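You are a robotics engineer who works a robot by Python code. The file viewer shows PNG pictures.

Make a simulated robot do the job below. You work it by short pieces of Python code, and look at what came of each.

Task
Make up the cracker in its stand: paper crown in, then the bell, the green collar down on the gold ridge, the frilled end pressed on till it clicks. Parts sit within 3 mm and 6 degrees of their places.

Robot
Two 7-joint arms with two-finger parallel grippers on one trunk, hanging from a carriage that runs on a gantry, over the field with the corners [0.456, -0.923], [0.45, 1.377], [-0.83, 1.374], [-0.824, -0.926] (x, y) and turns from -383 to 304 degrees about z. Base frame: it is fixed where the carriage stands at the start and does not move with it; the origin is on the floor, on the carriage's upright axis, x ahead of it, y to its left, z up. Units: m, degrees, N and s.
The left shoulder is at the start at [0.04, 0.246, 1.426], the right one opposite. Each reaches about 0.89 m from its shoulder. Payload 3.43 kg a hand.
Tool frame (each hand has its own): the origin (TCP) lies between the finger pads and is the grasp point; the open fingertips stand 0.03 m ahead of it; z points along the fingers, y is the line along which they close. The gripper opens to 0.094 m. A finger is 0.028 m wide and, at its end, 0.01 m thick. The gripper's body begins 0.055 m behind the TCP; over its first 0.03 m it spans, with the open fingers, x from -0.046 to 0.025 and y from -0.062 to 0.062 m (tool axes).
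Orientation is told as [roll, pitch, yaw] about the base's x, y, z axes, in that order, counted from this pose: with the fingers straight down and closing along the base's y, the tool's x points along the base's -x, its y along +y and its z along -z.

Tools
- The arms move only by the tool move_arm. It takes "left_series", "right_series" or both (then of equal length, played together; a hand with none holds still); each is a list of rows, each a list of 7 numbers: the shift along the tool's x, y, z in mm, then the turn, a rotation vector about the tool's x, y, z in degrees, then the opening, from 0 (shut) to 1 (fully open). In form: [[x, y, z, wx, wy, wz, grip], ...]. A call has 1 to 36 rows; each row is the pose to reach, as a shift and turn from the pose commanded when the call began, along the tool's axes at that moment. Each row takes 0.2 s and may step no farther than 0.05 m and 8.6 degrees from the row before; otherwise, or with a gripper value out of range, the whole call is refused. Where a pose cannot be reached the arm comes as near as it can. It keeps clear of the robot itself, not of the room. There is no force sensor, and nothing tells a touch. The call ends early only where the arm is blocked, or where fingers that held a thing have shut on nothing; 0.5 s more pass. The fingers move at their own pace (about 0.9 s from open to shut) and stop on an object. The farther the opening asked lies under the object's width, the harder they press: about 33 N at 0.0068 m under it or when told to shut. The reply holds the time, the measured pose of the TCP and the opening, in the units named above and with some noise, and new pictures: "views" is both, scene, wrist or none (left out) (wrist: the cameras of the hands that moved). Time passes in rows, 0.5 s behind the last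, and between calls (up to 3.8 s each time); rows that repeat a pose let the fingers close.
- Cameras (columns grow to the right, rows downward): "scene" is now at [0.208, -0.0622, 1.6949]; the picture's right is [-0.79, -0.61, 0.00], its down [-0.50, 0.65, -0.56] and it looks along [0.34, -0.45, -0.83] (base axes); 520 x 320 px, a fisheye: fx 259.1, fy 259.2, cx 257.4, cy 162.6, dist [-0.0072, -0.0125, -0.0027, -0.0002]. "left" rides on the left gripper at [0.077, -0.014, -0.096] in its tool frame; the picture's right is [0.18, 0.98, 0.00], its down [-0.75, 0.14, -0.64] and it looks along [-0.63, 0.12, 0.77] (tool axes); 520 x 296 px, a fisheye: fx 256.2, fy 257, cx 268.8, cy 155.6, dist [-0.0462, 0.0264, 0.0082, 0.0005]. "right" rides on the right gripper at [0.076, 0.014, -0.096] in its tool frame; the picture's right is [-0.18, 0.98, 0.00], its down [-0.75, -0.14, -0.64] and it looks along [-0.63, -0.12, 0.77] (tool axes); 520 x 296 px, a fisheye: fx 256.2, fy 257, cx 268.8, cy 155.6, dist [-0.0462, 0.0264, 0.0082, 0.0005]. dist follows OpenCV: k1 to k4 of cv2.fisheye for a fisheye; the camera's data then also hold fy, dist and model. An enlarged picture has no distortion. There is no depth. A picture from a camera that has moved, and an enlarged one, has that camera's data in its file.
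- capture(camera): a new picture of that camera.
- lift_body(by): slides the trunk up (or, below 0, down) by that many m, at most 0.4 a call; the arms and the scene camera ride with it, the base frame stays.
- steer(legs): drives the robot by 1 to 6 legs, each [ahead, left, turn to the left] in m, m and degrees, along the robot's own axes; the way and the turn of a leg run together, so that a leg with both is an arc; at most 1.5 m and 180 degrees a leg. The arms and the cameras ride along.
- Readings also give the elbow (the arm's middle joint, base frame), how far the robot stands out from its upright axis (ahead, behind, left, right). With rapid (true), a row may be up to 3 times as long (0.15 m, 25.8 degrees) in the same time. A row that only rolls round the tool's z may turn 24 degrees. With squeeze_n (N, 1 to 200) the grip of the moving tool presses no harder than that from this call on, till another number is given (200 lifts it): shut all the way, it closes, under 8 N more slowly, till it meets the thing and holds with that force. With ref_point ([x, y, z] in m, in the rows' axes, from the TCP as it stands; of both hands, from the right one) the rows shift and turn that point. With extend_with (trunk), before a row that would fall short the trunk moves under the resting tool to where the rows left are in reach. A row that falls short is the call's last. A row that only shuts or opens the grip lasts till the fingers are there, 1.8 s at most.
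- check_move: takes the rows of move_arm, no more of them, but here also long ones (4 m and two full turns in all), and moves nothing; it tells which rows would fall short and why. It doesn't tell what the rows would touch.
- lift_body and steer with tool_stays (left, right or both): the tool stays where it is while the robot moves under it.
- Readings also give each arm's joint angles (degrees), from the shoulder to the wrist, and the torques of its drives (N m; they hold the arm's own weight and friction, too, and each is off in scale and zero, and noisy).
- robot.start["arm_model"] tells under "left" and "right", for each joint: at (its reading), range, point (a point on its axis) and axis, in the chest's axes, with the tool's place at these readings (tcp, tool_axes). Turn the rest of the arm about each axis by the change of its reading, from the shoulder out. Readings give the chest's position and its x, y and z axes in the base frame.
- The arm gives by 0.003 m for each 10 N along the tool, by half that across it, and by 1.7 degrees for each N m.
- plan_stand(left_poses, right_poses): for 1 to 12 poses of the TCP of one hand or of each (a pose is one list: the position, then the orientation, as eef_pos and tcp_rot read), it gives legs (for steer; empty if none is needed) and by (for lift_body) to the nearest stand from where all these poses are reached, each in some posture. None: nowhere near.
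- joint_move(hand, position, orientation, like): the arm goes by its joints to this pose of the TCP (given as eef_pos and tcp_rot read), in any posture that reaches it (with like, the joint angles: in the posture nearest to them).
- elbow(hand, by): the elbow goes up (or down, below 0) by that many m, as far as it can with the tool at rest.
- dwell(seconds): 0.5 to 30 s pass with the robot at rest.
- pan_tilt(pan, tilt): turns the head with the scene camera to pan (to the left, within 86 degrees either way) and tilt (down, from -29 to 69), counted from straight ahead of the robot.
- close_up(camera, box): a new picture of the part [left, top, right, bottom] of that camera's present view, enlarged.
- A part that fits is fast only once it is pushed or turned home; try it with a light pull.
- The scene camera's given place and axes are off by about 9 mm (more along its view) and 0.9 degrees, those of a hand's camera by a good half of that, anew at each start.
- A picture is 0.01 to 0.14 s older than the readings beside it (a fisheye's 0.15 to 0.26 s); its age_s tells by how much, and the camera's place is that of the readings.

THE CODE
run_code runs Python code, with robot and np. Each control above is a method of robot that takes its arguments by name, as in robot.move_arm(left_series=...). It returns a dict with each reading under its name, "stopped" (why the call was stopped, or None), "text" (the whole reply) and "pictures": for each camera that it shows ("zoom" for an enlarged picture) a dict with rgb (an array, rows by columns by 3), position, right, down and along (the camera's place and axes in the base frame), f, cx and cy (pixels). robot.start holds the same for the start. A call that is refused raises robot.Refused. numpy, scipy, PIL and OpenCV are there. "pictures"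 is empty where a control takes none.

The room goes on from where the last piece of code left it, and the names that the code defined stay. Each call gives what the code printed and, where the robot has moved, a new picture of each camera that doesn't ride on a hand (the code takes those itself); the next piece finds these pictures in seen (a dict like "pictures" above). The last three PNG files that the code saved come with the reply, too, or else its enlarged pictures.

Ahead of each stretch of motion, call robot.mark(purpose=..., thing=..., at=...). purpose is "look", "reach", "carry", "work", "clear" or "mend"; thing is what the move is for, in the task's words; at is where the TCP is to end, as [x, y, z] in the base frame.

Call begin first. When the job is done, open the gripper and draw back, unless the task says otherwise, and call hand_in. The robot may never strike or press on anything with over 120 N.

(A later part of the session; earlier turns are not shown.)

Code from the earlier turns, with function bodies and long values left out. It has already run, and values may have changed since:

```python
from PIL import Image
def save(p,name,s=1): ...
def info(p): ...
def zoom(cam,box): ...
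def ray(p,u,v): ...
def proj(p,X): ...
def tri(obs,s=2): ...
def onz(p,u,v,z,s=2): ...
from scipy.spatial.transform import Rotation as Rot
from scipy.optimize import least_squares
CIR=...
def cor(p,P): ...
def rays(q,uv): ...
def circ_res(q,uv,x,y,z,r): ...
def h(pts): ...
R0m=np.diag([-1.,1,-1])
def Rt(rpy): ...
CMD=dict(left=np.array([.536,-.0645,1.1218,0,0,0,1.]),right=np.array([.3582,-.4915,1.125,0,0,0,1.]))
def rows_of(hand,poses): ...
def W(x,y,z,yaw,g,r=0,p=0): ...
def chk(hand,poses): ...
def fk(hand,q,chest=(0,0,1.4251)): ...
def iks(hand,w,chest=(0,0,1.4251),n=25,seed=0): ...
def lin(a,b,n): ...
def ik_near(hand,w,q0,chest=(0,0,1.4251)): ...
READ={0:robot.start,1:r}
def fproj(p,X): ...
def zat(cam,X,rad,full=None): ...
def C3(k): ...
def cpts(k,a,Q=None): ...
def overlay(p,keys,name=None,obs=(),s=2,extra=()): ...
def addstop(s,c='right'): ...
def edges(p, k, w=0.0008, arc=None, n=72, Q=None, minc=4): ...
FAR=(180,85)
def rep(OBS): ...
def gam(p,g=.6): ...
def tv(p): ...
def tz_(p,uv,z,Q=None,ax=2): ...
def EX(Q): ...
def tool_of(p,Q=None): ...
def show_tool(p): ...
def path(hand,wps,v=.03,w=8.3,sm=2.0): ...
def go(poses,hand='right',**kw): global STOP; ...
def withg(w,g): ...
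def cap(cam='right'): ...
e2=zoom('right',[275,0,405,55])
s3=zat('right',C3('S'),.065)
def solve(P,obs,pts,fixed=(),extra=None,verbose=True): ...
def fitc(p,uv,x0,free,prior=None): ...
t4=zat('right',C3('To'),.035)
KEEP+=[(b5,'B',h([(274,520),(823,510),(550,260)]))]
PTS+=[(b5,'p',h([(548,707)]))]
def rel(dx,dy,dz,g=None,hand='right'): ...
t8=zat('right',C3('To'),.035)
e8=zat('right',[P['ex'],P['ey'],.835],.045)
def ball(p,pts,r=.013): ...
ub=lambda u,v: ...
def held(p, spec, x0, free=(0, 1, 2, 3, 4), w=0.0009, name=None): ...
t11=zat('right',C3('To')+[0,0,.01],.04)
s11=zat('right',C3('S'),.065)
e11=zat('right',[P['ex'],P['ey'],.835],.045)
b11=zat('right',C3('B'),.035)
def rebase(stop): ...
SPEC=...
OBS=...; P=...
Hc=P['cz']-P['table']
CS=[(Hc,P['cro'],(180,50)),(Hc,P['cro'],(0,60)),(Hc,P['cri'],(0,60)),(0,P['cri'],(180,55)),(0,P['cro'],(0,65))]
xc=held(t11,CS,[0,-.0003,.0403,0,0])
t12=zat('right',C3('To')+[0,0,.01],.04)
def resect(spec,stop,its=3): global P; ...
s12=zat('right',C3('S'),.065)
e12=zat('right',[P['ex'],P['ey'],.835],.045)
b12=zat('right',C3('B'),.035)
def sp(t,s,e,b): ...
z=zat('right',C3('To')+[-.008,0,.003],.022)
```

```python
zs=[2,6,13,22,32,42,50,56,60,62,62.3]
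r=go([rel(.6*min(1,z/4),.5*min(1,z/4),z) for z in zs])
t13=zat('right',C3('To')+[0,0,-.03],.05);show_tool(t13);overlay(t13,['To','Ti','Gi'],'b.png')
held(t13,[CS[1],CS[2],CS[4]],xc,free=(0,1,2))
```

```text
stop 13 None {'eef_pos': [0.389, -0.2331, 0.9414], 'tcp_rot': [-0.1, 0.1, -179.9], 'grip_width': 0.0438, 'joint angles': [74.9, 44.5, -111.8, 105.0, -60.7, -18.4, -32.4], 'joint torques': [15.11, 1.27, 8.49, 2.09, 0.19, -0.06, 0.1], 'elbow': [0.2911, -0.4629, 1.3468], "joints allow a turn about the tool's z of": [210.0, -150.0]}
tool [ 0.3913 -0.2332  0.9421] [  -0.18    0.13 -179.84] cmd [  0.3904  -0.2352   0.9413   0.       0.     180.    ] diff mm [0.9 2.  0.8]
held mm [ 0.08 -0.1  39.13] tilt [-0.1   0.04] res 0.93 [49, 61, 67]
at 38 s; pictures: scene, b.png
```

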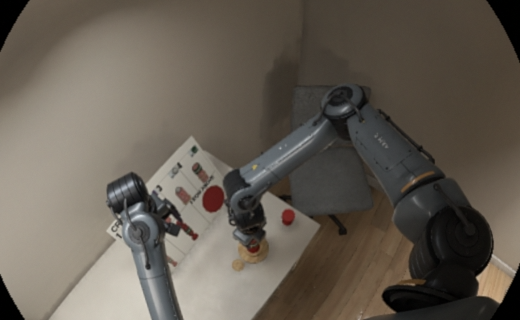

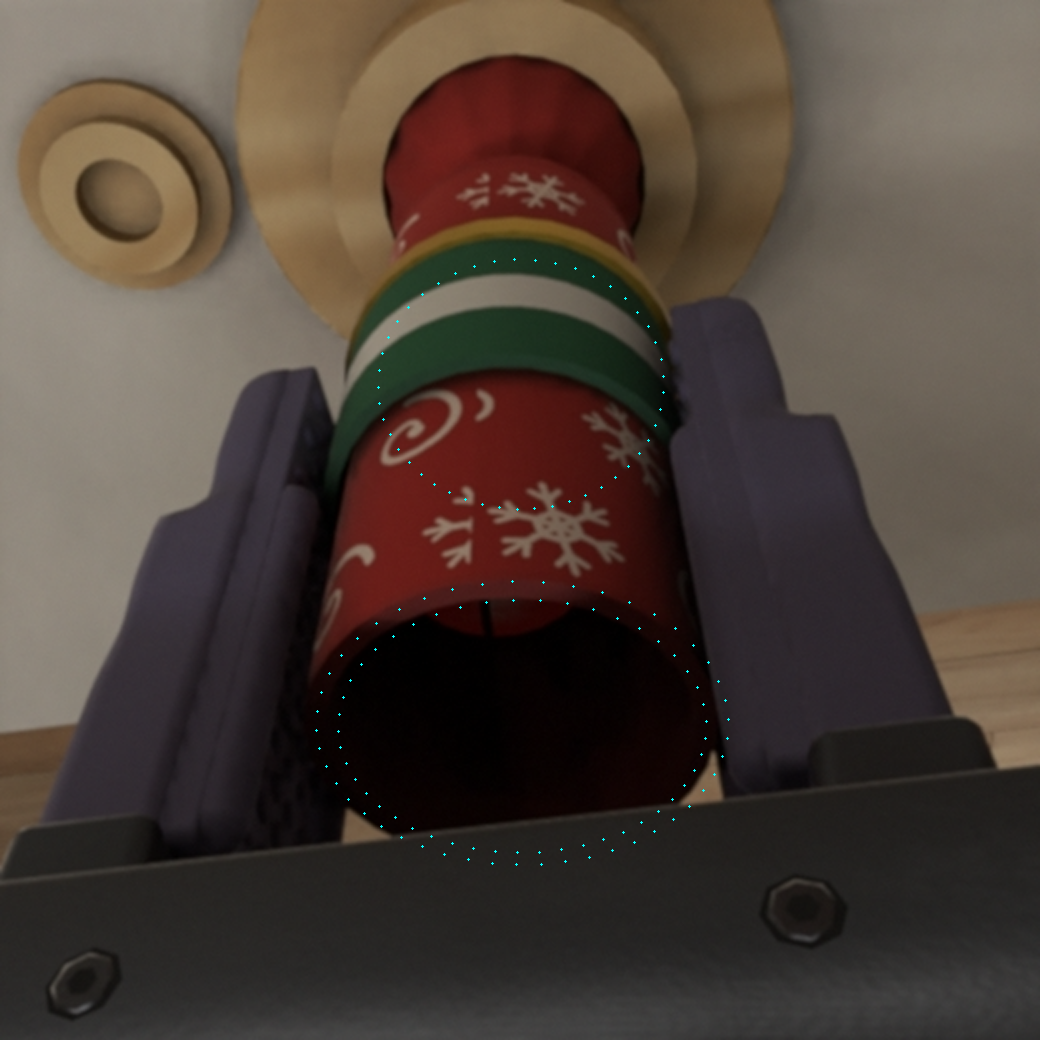

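```python
print('collar bottom',fitc(t13,h([(520,237),(420,265),(620,270)]),[P['tx'],P['ty'],.9,P['cro']],[2]),P['gz'])
e13=zat('right',[P['ex'],P['ey'],.835],.045)
c=CMD['right'].copy();robot.mark(purpose='clear',thing='green collar',at=[c[0],c[1],1.012])
CMD['right'][6]=.7
r=go([withg(c,.7)]+path('right',[W(c[0],c[1],1.012,180,.7)],v=.025,sm=2.5))
t14=zat('right',C3('To')+[0,0,-.02],.04);show_tool(t14);overlay(t14,['To','Ti','Gi'],'b.png')
```

```text
collar bottom (array([ 0.3895, -0.2342,  0.8987,  0.0222]), 3.01) 0.9005799712585004
stop 14 None {'eef_pos': [0.3896, -0.2344, 1.0111], 'tcp_rot': [-0.1, 0.1, -179.9], 'grip_width': 0.0657, 'joint angles': [82.6, 47.9, -109.3, 113.6, -68.7, -14.3, -26.4], 'joint torques': [15.67, 0.78, 9.95, 2.19, 0.0, 0.15, 0.05], 'elbow': [0.286, -0.4795, 1.3806], "joints allow a turn about the tool's z of": [200.0, -150.0]}
tool [ 0.3903 -0.2349  1.0112] [  -0.08    0.09 -179.94] cmd [  0.3904  -0.2352   1.012    0.       0.     180.    ] diff mm [-0.1  0.3 -0.8]
at 40 s; pictures: scene, b.png
```

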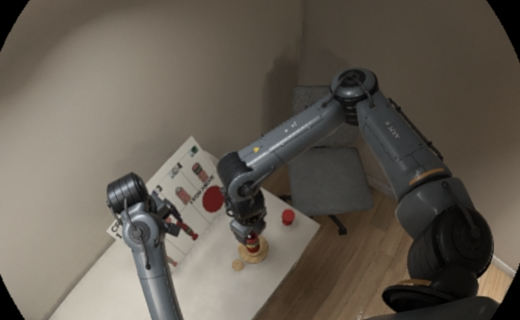

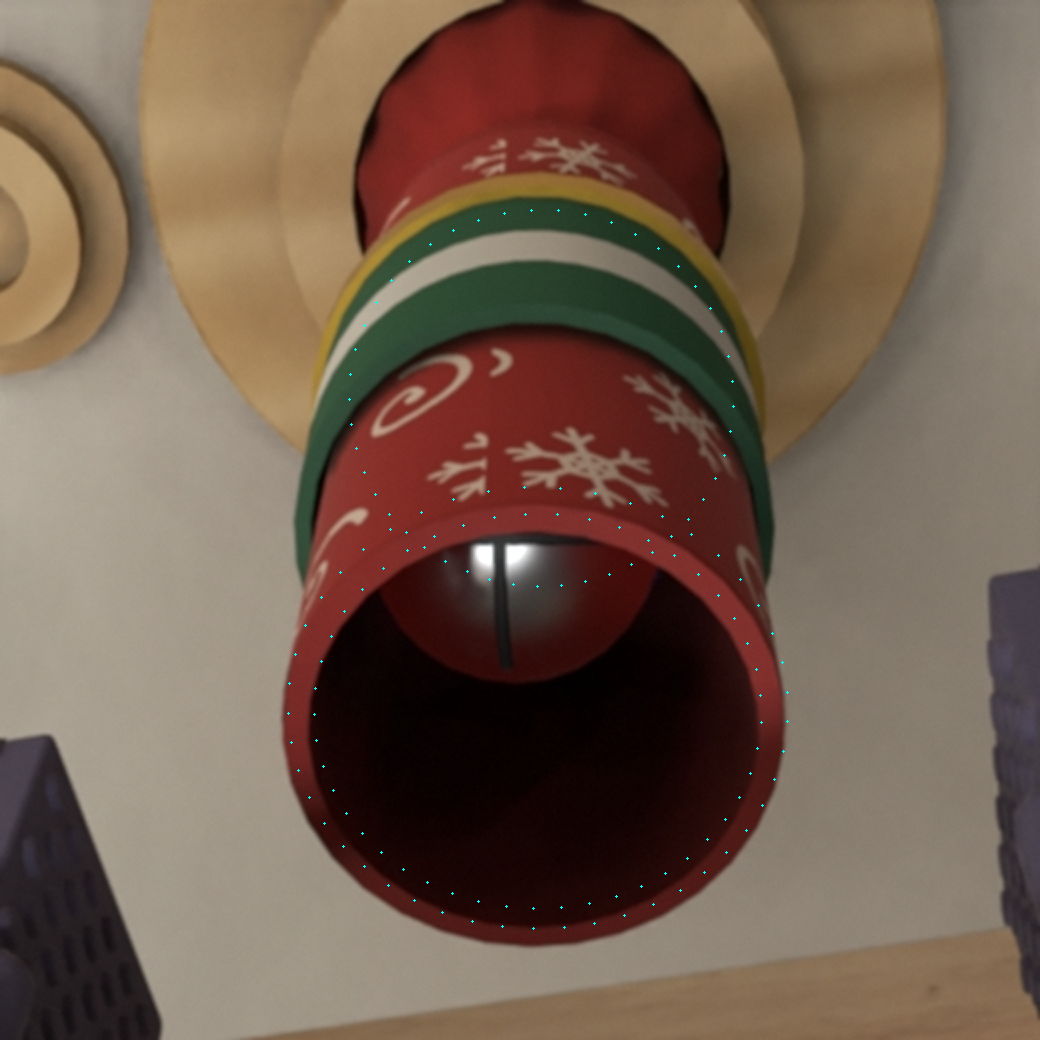

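```python
s14=zat('right',C3('S'),.065);e14=zat('right',[P['ex'],P['ey'],.835],.045);b14=zat('right',C3('B'),.035);addstop(14)
P['v14_right1'],P['v14_right2']=-.0016,.002
resect(sp(t14,s14,e14,b14)[:4]+[(s14,'S2',(0,75),.002),(t14,'To',(180,100),.0012),(t14,'Ti',(0,90),.0012)],14)
print('bell',ball(t14,[(380,590),(656,575),(518,684),(420,645),(615,645)])-C3('To'))
P['c2z']=.93;P['c2x']=P['tx'];P['c2y']=P['ty']
print('collar top',fitc(t14,h([(293,525),(774,525),(540,306),(400,352),(680,357)]),[P['tx'],P['ty'],.93,P['cro']],[0,1,2]),P['gz']+Hc)
print('collar top',fitc(t14,h([(293,525),(774,525),(540,306),(400,352),(680,357)]),[P['tx'],P['ty'],.93,P['cro']],[1,2]))
for k in('c2x','c2y','c2z'): del P[k]
ring=lambda z,r:np.stack([P['ex']+r*np.cos(np.linspace(0,6.28,60)),P['ey']+r*np.sin(np.linspace(0,6.28,60)),np.full(60,z)],1)
T=P['table']
overlay(e8,['E'],'a.png',extra=[ring(T,.0172),ring(T+.01,.02),ring(T+.05,.0235)])
overlay(e13,['E'],'b.png',extra=[ring(T,.0172),ring(T+.01,.02),ring(T+.05,.0235)])
cz=zoom('left',[285,65,325,105]);Image.fromarray(cz['rgb'][::-1,::-1]).resize((1040,1040),Image.LANCZOS).save('c.png')
```

```text
r14 S n48 0.56 | r14 S n48 1.12 | r14 E n48 0.84 | r14 B n48 0.10 | r14 S2 n48 0.16 | r14 To n48 0.19 | r14 Ti n48 0.13
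tube in tool [-1.62 -1.08 43.99] tool [ 0.391  -0.2354  1.0097] [  -0.1     0.12 -179.86]
bell [ 0.0046  0.0009 -0.0287]
collar top (array([ 0.3896, -0.234 ,  0.9315,  0.0222]), 0.33) 0.9303819984377463
collar top (array([ 0.3895, -0.234 ,  0.9311,  0.0222]), 1.02)
at 40 s; pictures: a.png, b.png, c.png
```

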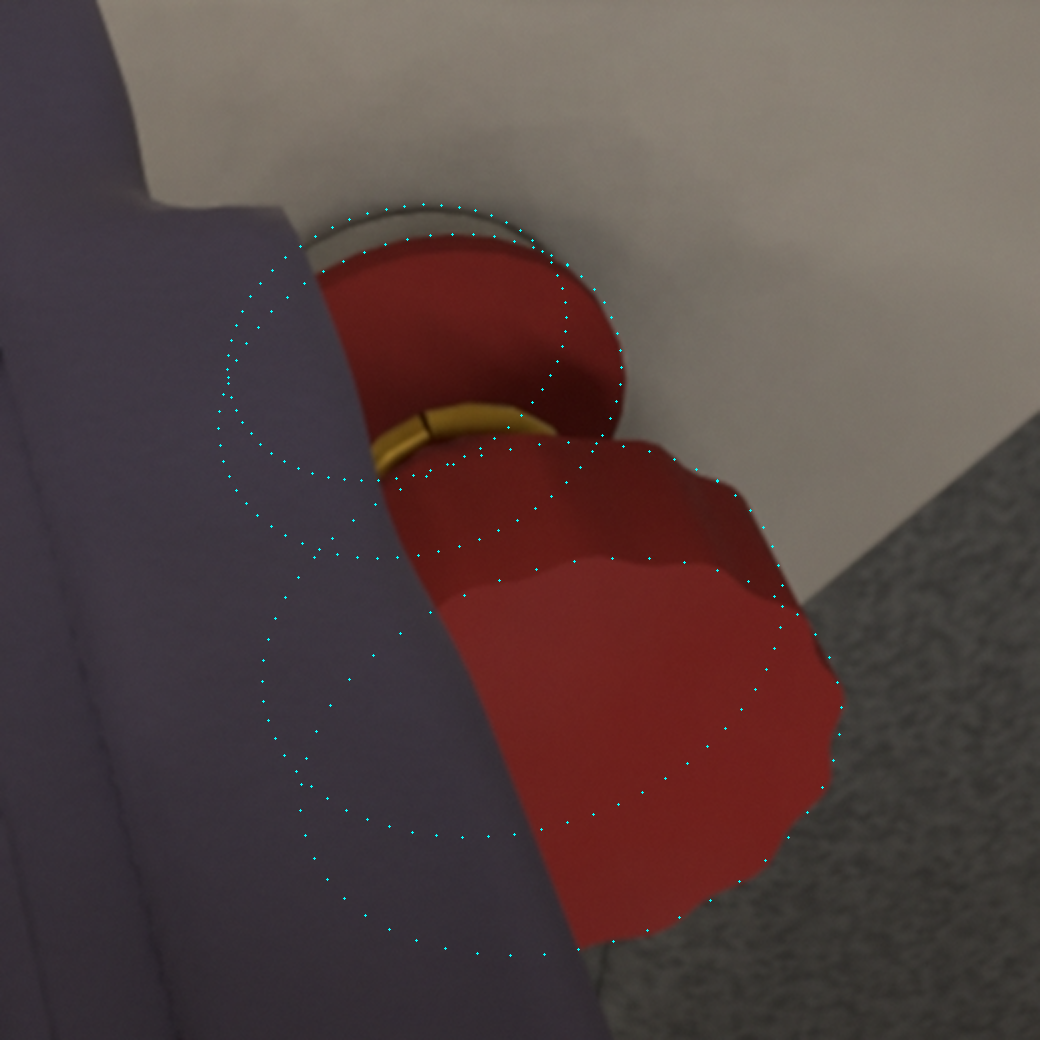

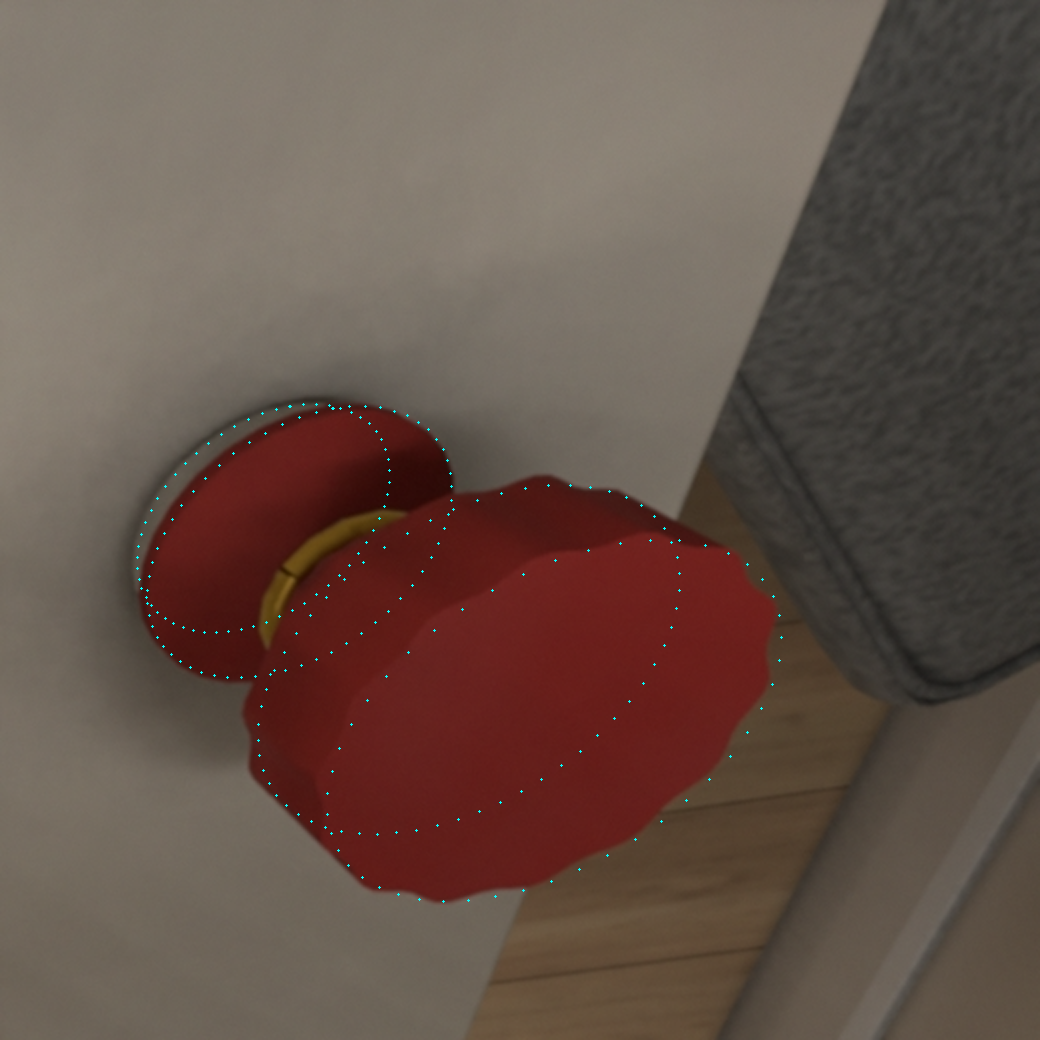

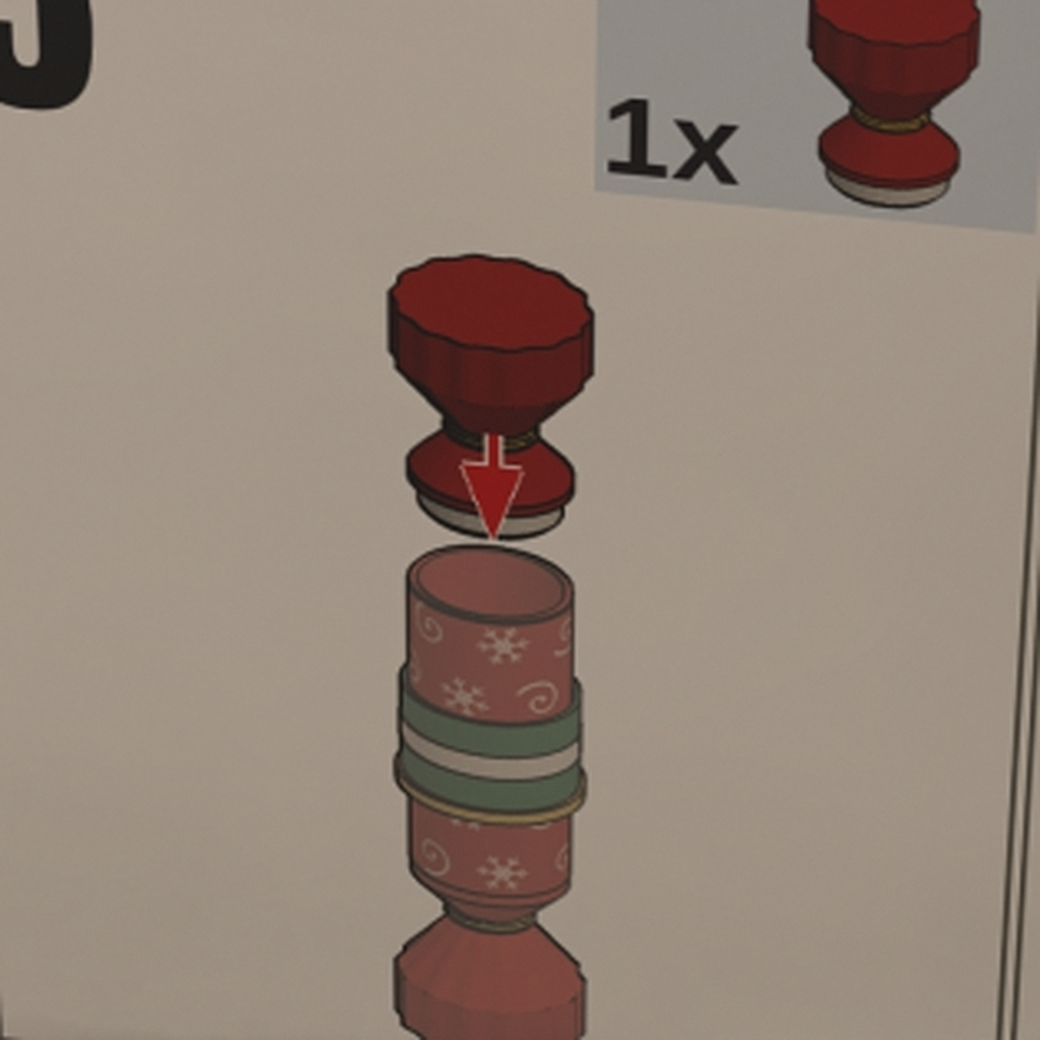

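```python
def ang(p,pts,z,c):
    X=np.array([onz(cor(p,P),u,v,z) for u,v in pts])[:,:2]-c;return np.degrees(np.arctan2(X[:,1],X[:,0])).round(1),(np.linalg.norm(X,axis=1)*1000).round(1)
Ec=C3('E')[:2]
print('end lobes',ang(e2,[(19,270),(72,522),(180,674),(335,746),(495,741),(680,650),(838,485),(950,245)],P['ez'],Ec))
print('end seam',ang(e8,[(426,425)],T+.027,Ec),ang(e13,[(290,574)],T+.027,Ec))
print('lower lobes',ang(s3,[(540,384),(618,402),(462,402),(684,460),(396,462)],.827,C3('S')[:2]))
q=cor(t4,P);d=rays(q,h([(495,290)]))[0];o=q['position'];oo=o[:2]-C3('To')[:2]
tt=min(np.roots([d[:2]@d[:2],2*oo@d[:2],oo@oo-.02**2]));X=oo+d[:2]*tt;print('tube seam',np.degrees(np.arctan2(X[1],X[0])))
print('plug',fitc(e8,h([(305,250),(360,222),(430,209),(490,219),(535,243)]),[*Ec,T,.017],[3]),'shoulder',fitc(e8,h([(320,274),(380,247),(460,235),(540,251),(600,302),(624,380)]),[*Ec,T+.01,.02],[2,3]))
```

```text
end lobes (array([-10. ,  18.6,  44. ,  70. ,  93.7, 120.4, 145.5, 171.1]), array([23.9, 23.6, 23.8, 23.8, 23.9, 24. , 24.1, 24. ]))
end seam (array([63.5]), array([10.4])) (array([63.2]), array([11.5]))
lower lobes (array([-10.9, -34.8,  13.1, -60.8,  39.5]), array([23.8, 23.9, 23.8, 23.9, 23.4]))
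tube seam -0.35215038829794065
plug (array([ 0.353 , -0.3915,  0.7993,  0.0167]), 1.02) shoulder (array([ 0.353 , -0.3915,  0.8097,  0.0201]), 0.37)
at 40 s; pictures: none, as the robot has not moved
```

```python
EXp,EYp=P['ex'],P['ey'];TX,TY=P['tx'],P['ty'];OFF=np.array([.0004,.0006,0,0,0,0,0])
robot.mark(purpose='reach',thing='frilled end',at=[EXp,EYp,.874])
w=W(EXp,EYp,.874,171.6,.72)-OFF
r=go(path('right',[W(.369,-.325,1.012,175,.72),W(EXp,EYp,.955,171.6,.72)-OFF,W(EXp,EYp,.91,171.6,.72)-OFF,w],v=[.032,.032,.026,.018])+[withg(w,0)],squeeze_n=30)
p=cap();save(p,'a.png',2);show_tool(p)
e15=zat('right',C3('E')-[0,0,.025],.04);overlay(e15,['E'],'b.png',extra=[ring(T,.0167),ring(T+.0104,.02)])
```

```text
stop 15 None {'eef_pos': [0.3531, -0.3908, 0.874], 'tcp_rot': [0.0, 0.1, 171.7], 'grip_width': 0.0466, 'joint angles': [67.5, 61.8, -116.6, 97.1, -44.4, -15.6, -50.3], 'joint torques': [12.36, 4.88, 7.63, 2.25, 0.06, 0.04, 0.04], 'elbow': [0.2073, -0.5321, 1.3412], "joints allow a turn about the tool's z of": [230.0, -130.0]}
tool [ 0.3522 -0.3914  0.8731] [ -0.02   0.1  171.68] cmd [  0.3526  -0.3921   0.874    0.       0.     171.6   ] diff mm [-0.3  0.7 -0.9]
at 44 s; pictures: scene, a.png, b.png
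```

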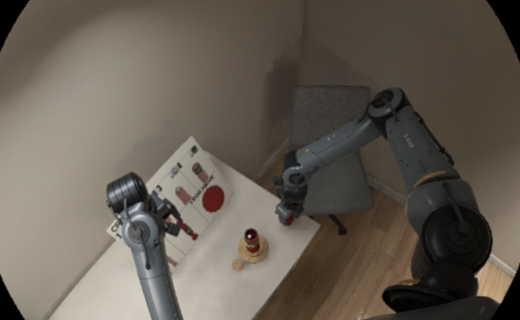

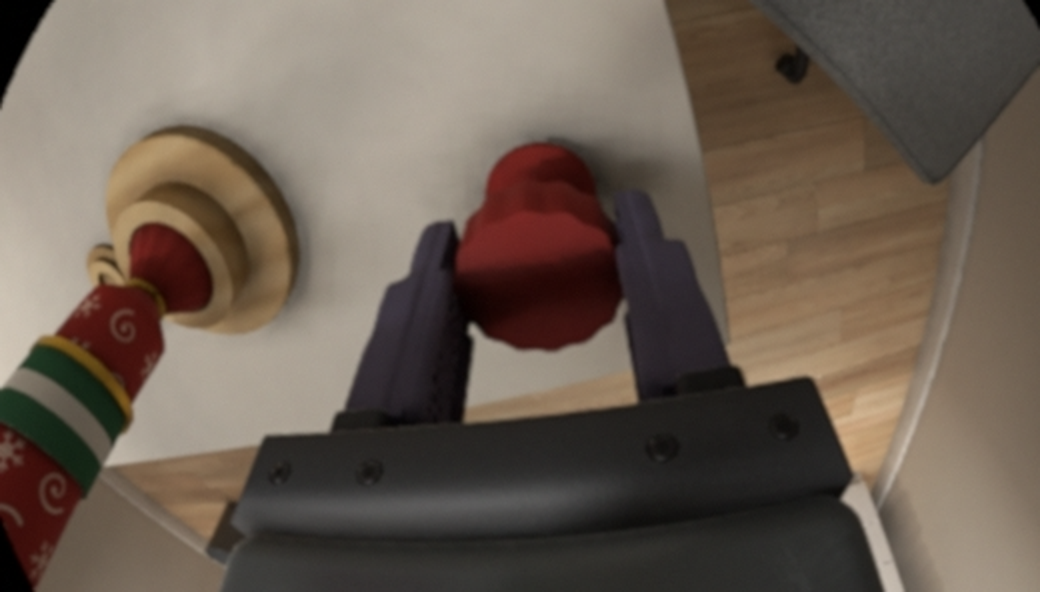

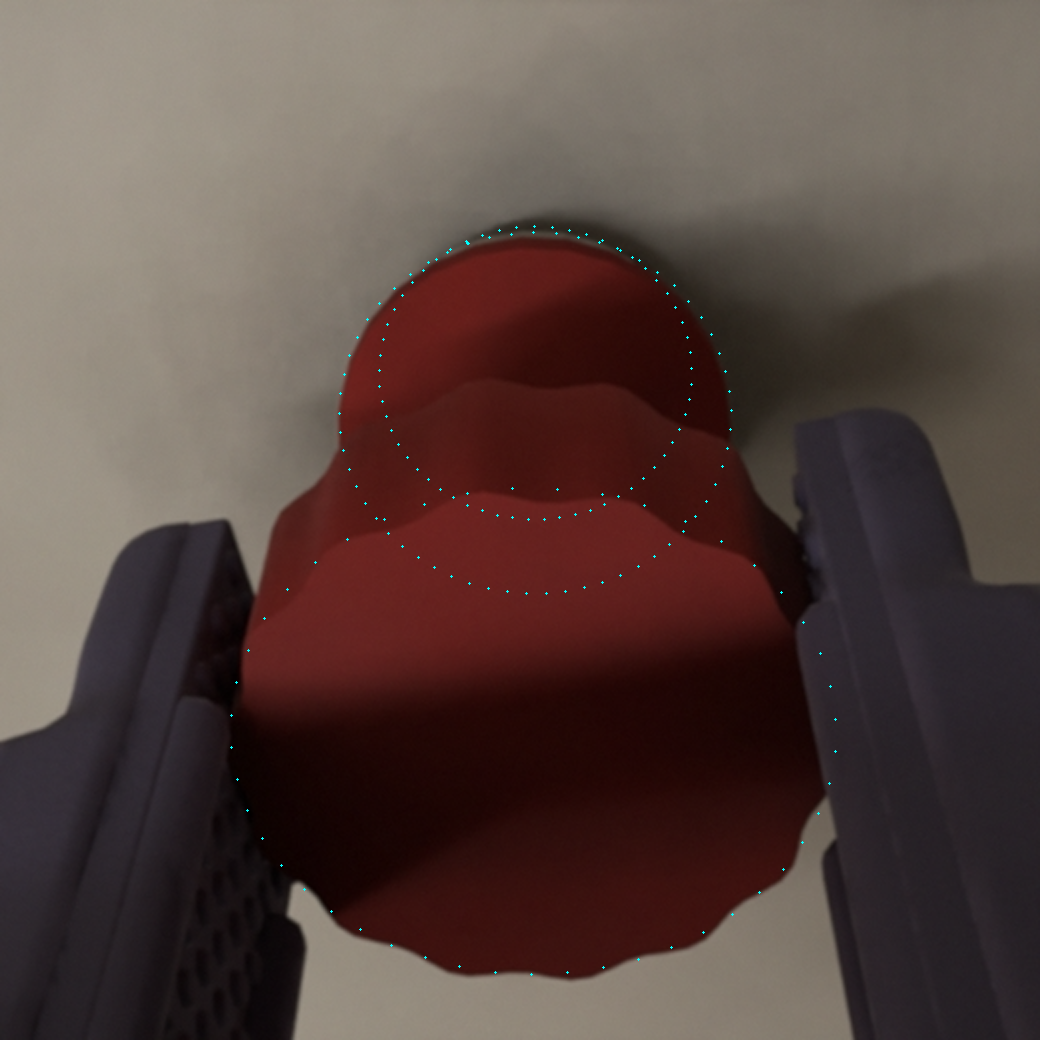

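```python
z=zat('right',[TX,TY,.905],.04);save(z,'c.png',1.5)
robot.mark(purpose='carry',thing='frilled end',at=[TX,TY,1.034])
c=CMD['right'];OFF=np.array([.0005,.001,0,0,0,0,0]);w=W(TX,TY,1.0445,169.4,0)-OFF
r=go(path('right',[W(c[0],c[1],.92,171.6,0),W(.371,-.315,1.064,170,0),W(TX,TY,1.064,169.4,0)-OFF,w],v=[.028,.034,.028,.012])+[w])
t16=zat('right',C3('To')+[0,0,.02],.045);show_tool(t16);overlay(t16,['To','Gi','S2'],'a.png')
s16=zat('right',C3('S'),.065);b16=zat('right',C3('B'),.035)
u16=zat('scene',C3('To'),.04);save(u16,'b.png',2)
```

```text
stop 16 None {'eef_pos': [0.3873, -0.2346, 1.0425], 'tcp_rot': [0.0, 0.1, 169.2], 'grip_width': 0.0466, 'joint angles': [88.8, 48.5, -111.2, 117.6, -70.7, -10.9, -11.8], 'joint torques': [15.82, 0.58, 9.83, 1.81, 0.12, -0.11, 0.03], 'elbow': [0.2858, -0.4808, 1.4075], "joints allow a turn about the tool's z of": [180.0, -160.0]}
tool [ 0.3894 -0.2344  1.0435] [  0.12   0.14 169.24] cmd [  0.389   -0.2352   1.0445   0.       0.     169.4   ] diff mm [ 0.5  0.8 -1. ]
at 48 s; pictures: scene, c.png, a.png, b.png
```

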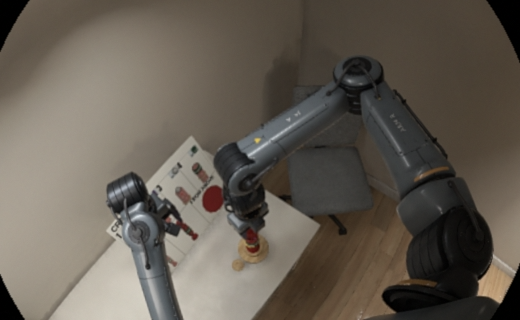

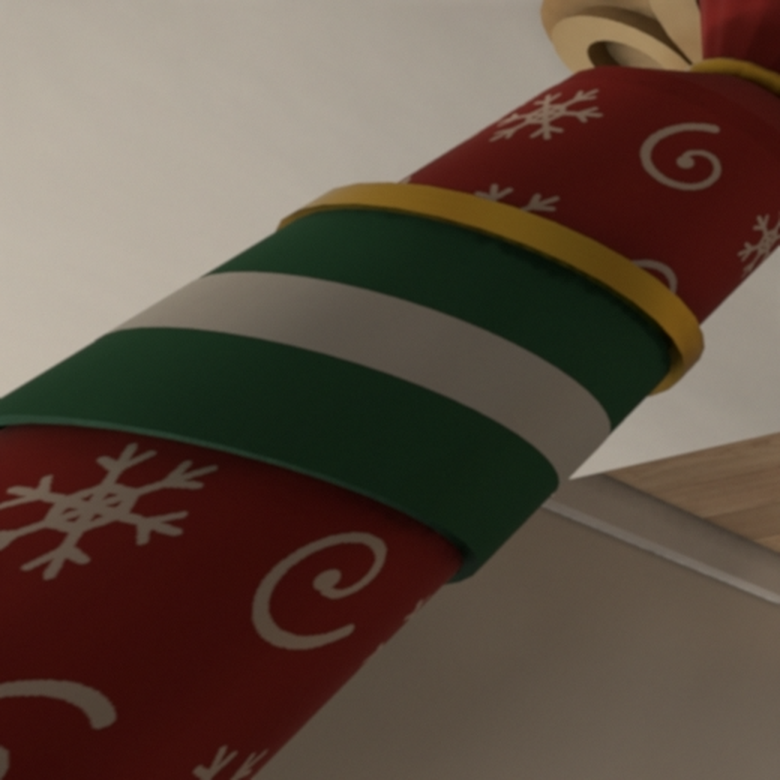

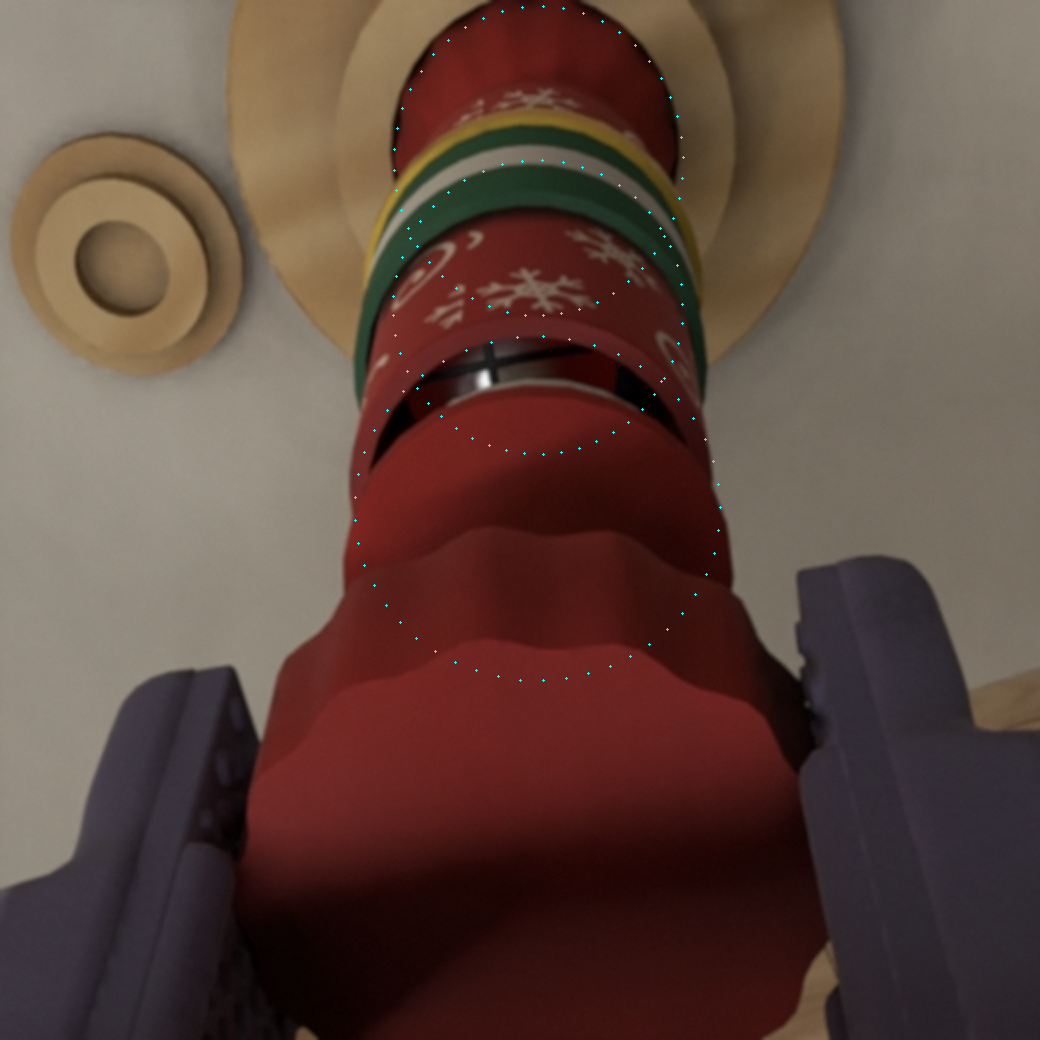

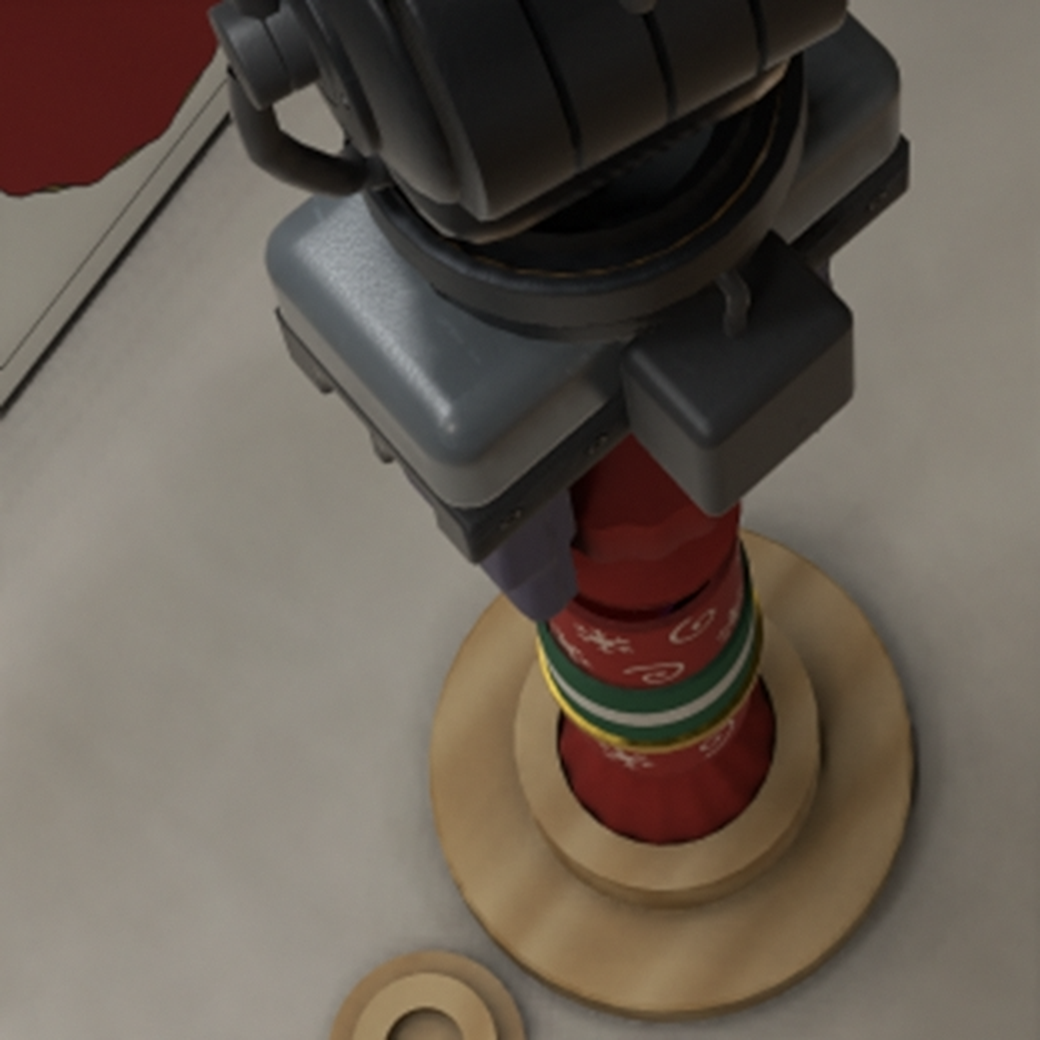

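```python
def sp2(t,s,b): return [(s,'S',(100,25),.002),(s,'S',(-100,25),.002),(b,'B',(180,100),.002),(s,'S2',(0,75),.002),(t,'Ti',(0,60),.0014),(t,'To',(82,6),.0012),(t,'To',(-82,6),.0012)]
xt=resect(sp2(t16,s16,b16),16)
print(t16['f'],e15['f'])
He=P['ez']-P['table']
ES=[(He,.0235,(180,55)),(He,.0235,(0,55)),(.0104,.02,(0,50)),(.0124,.02,(85,8)),(.0124,.02,(-85,8))]
xe=held(e15,ES,[0,0,.074,0,0],w=.0014);held(e15,ES,[0,0,.074,0,0],w=.0014,free=(0,1,2))
f16=zat('right',tool_of(t16)[0]-[0,0,.035],.042)
xe=held(f16,ES,xe,w=.0012,name='a.png')
print('plug edge',fitc(tv(t16),h([(540,379),(480,389),(600,390)]),[0,0,.074,.0167],[0,1]))
z=zat('right',C3('To')+[.01,0,.003],.02);overlay(z,['To','Ti'],'b.png')
```

```text
r16 S n48 0.19 | r16 S n48 1.05 | r16 B n48 0.33 | r16 S2 n48 0.17 | r16 Ti n31 2.61 | r16 To n48 0.91 | r16 To n48 1.25
tube in tool [-0.37 -0.96 78.03] tool [ 0.3906 -0.2355  1.0437] [ -0.08  -0.71 169.04]
875.7 878.7
held mm [-0.14 -0.18 74.7 ] tilt [-0.05  0.25] res 0.9 [72, 71, 72, 72, 68]
held mm [-0.19 -0.19 74.51] tilt [0. 0.] res 1.06 [72, 70, 72, 72, 69]
held mm [ 0.05 -0.23 74.83] tilt [-0.02  0.43] res 1.62 [72, 72, 71, 72, 72]
plug edge (array([ 0.0001, -0.0001,  0.074 ,  0.0167]), 0.25)
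at 48 s; pictures: a.png, b.png
```

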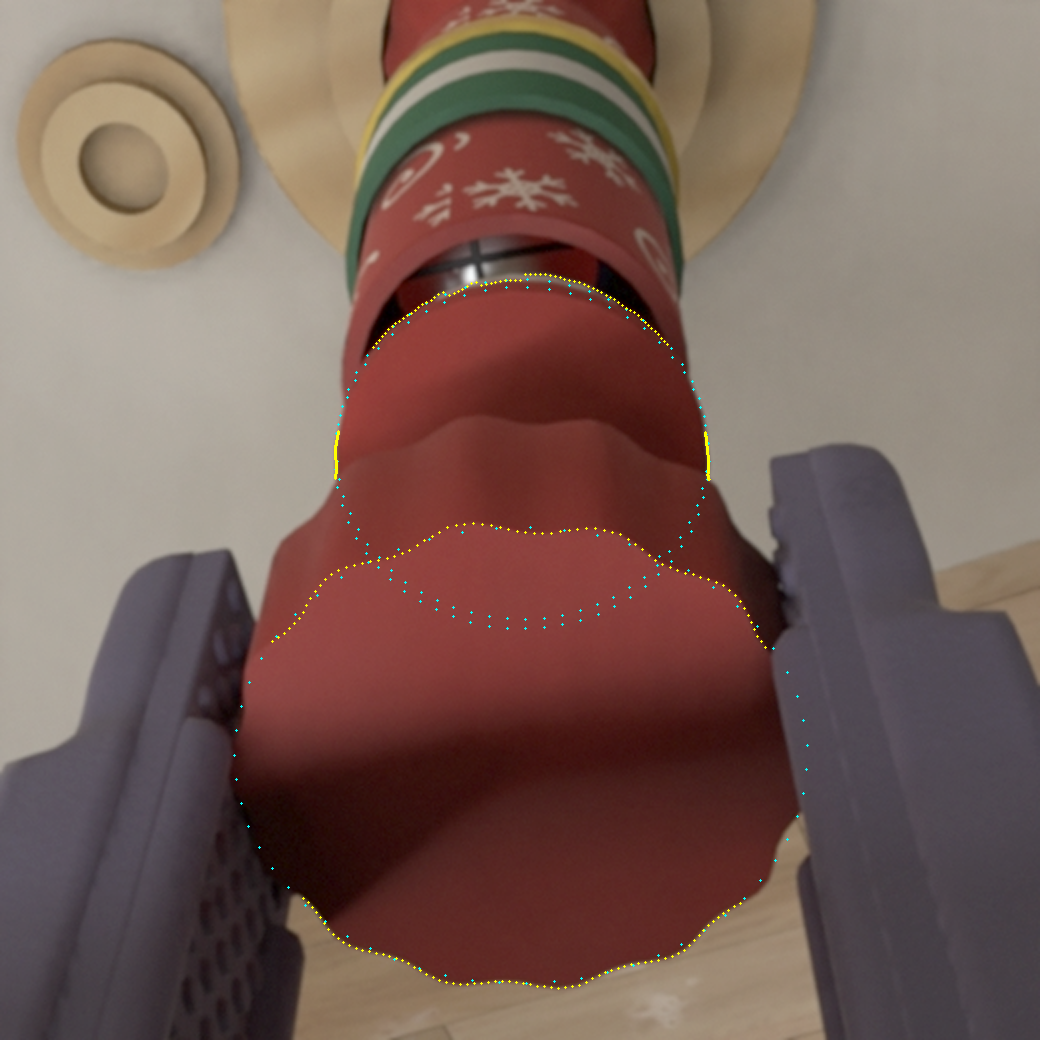

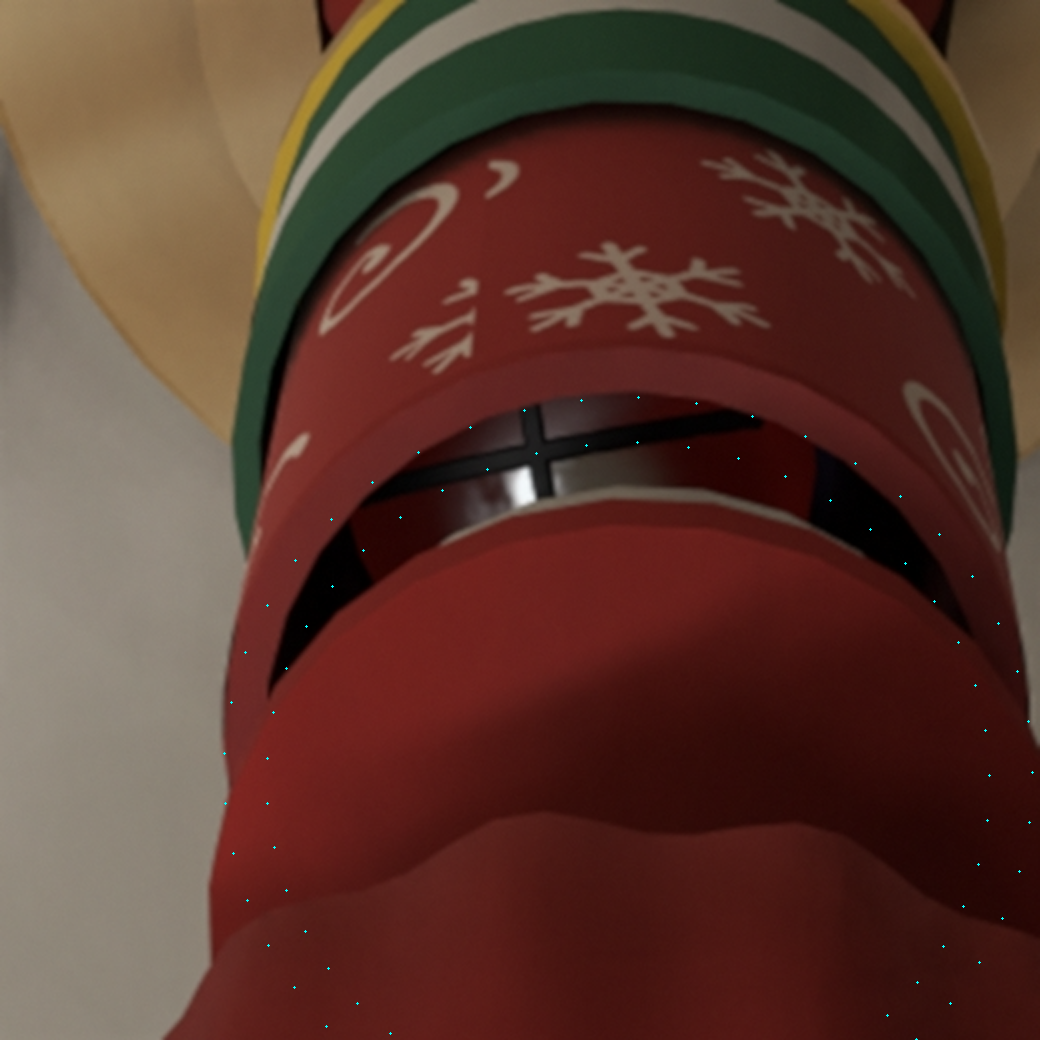

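```python
print(fitc(tv(z),h([(620,391),(450,432),(790,427),(330,535),(920,545),(272,670)]),[0,0,.078,P['tri']],[0,1]),fitc(tv(z),h([(620,391),(450,432),(790,427),(330,535),(920,545),(272,670)]),[0,0,.078,P['tri']],[0,1,2]))
for k,v in enumerate([.0009,.0016,.0013,0,0,0]): P[f'v16_right{k}']=v
xt=resect([(s16,'S',(100,25),.0015),(s16,'S',(-100,25),.0015),(b16,'B',(180,100),.0015),(s16,'S2',(0,75),.0015),(z,'Ti',(0,65),.0009),(z,'To',(0,55),.0009),(z,'To',(79,4),.0009)],16)
overlay(z,['To','Ti'],'a.png');overlay(s16,['S','S2','B','Ti'],'b.png')
```

```text
(array([ 0.0019, -0.0006,  0.078 ,  0.0179]), 0.56) (array([ 0.0002, -0.0012,  0.0831,  0.0179]), 0.25)
r16 S n48 0.44 | r16 S n48 0.61 | r16 B n48 0.12 | r16 S2 n48 0.09 | r16 Ti n48 0.21 | r16 To n35 0.29 | r16 To n48 0.07
tube in tool [ 1.2  -0.83 79.97] tool [ 0.388  -0.2347  1.0457] [  0.06   0.1  169.28]
at 48 s; pictures: a.png, b.png
```

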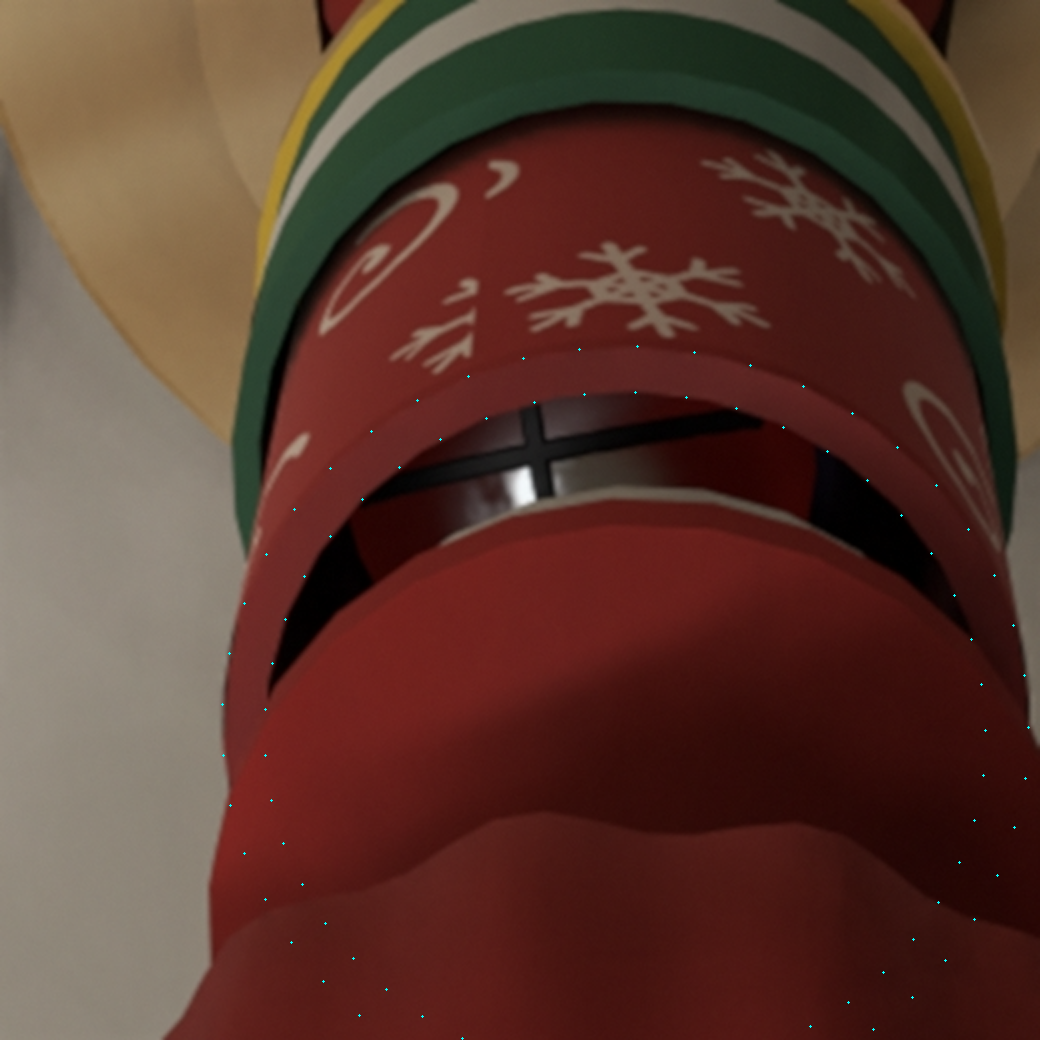

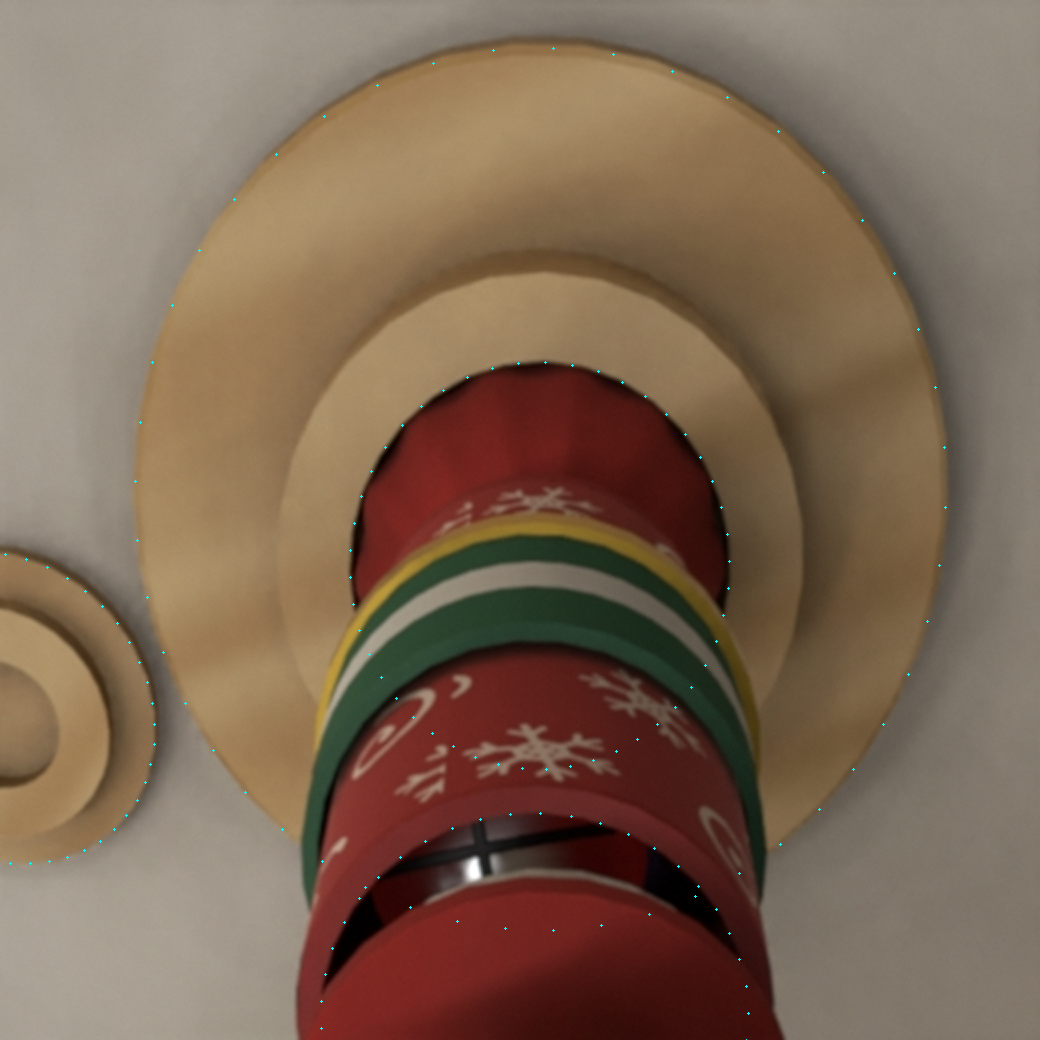

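```python
r=go([rel(1.3,-.5,1.2),rel(1.3,-.5,3),rel(1.3,-.5,5),rel(1.3,-.5,6.6),rel(1.3,-.5,7),rel(1.3,-.5,7.1)])
def look():
    z=zat('right',C3('To')+[.01,0,.003],.022);s=zat('right',C3('S'),.065);b=zat('right',C3('B'),.035);show_tool(z);return z,s,b
z17,s17,b17=look();overlay(z17,['To','Ti'],'a.png');overlay(s17,['S','S2','B'],'b.png')
```

```text
stop 17 None {'eef_pos': [0.3891, -0.2331, 1.0363], 'tcp_rot': [0.0, 0.1, 169.2], 'grip_width': 0.0466, 'joint angles': [88.0, 48.0, -111.3, 116.7, -70.0, -11.4, -12.3], 'joint torques': [15.36, 0.88, 9.84, 2.13, 0.11, -0.05, 0.04], 'elbow': [0.2872, -0.4767, 1.407], "joints allow a turn about the tool's z of": [180.0, -160.0]}
tool [ 0.3902 -0.2334  1.0365] [  0.14   0.15 169.34] cmd [  0.3903  -0.235    1.0374   0.       0.     169.4   ] diff mm [-0.2  1.6 -0.9]
at 49 s; pictures: scene, a.png, b.png
```

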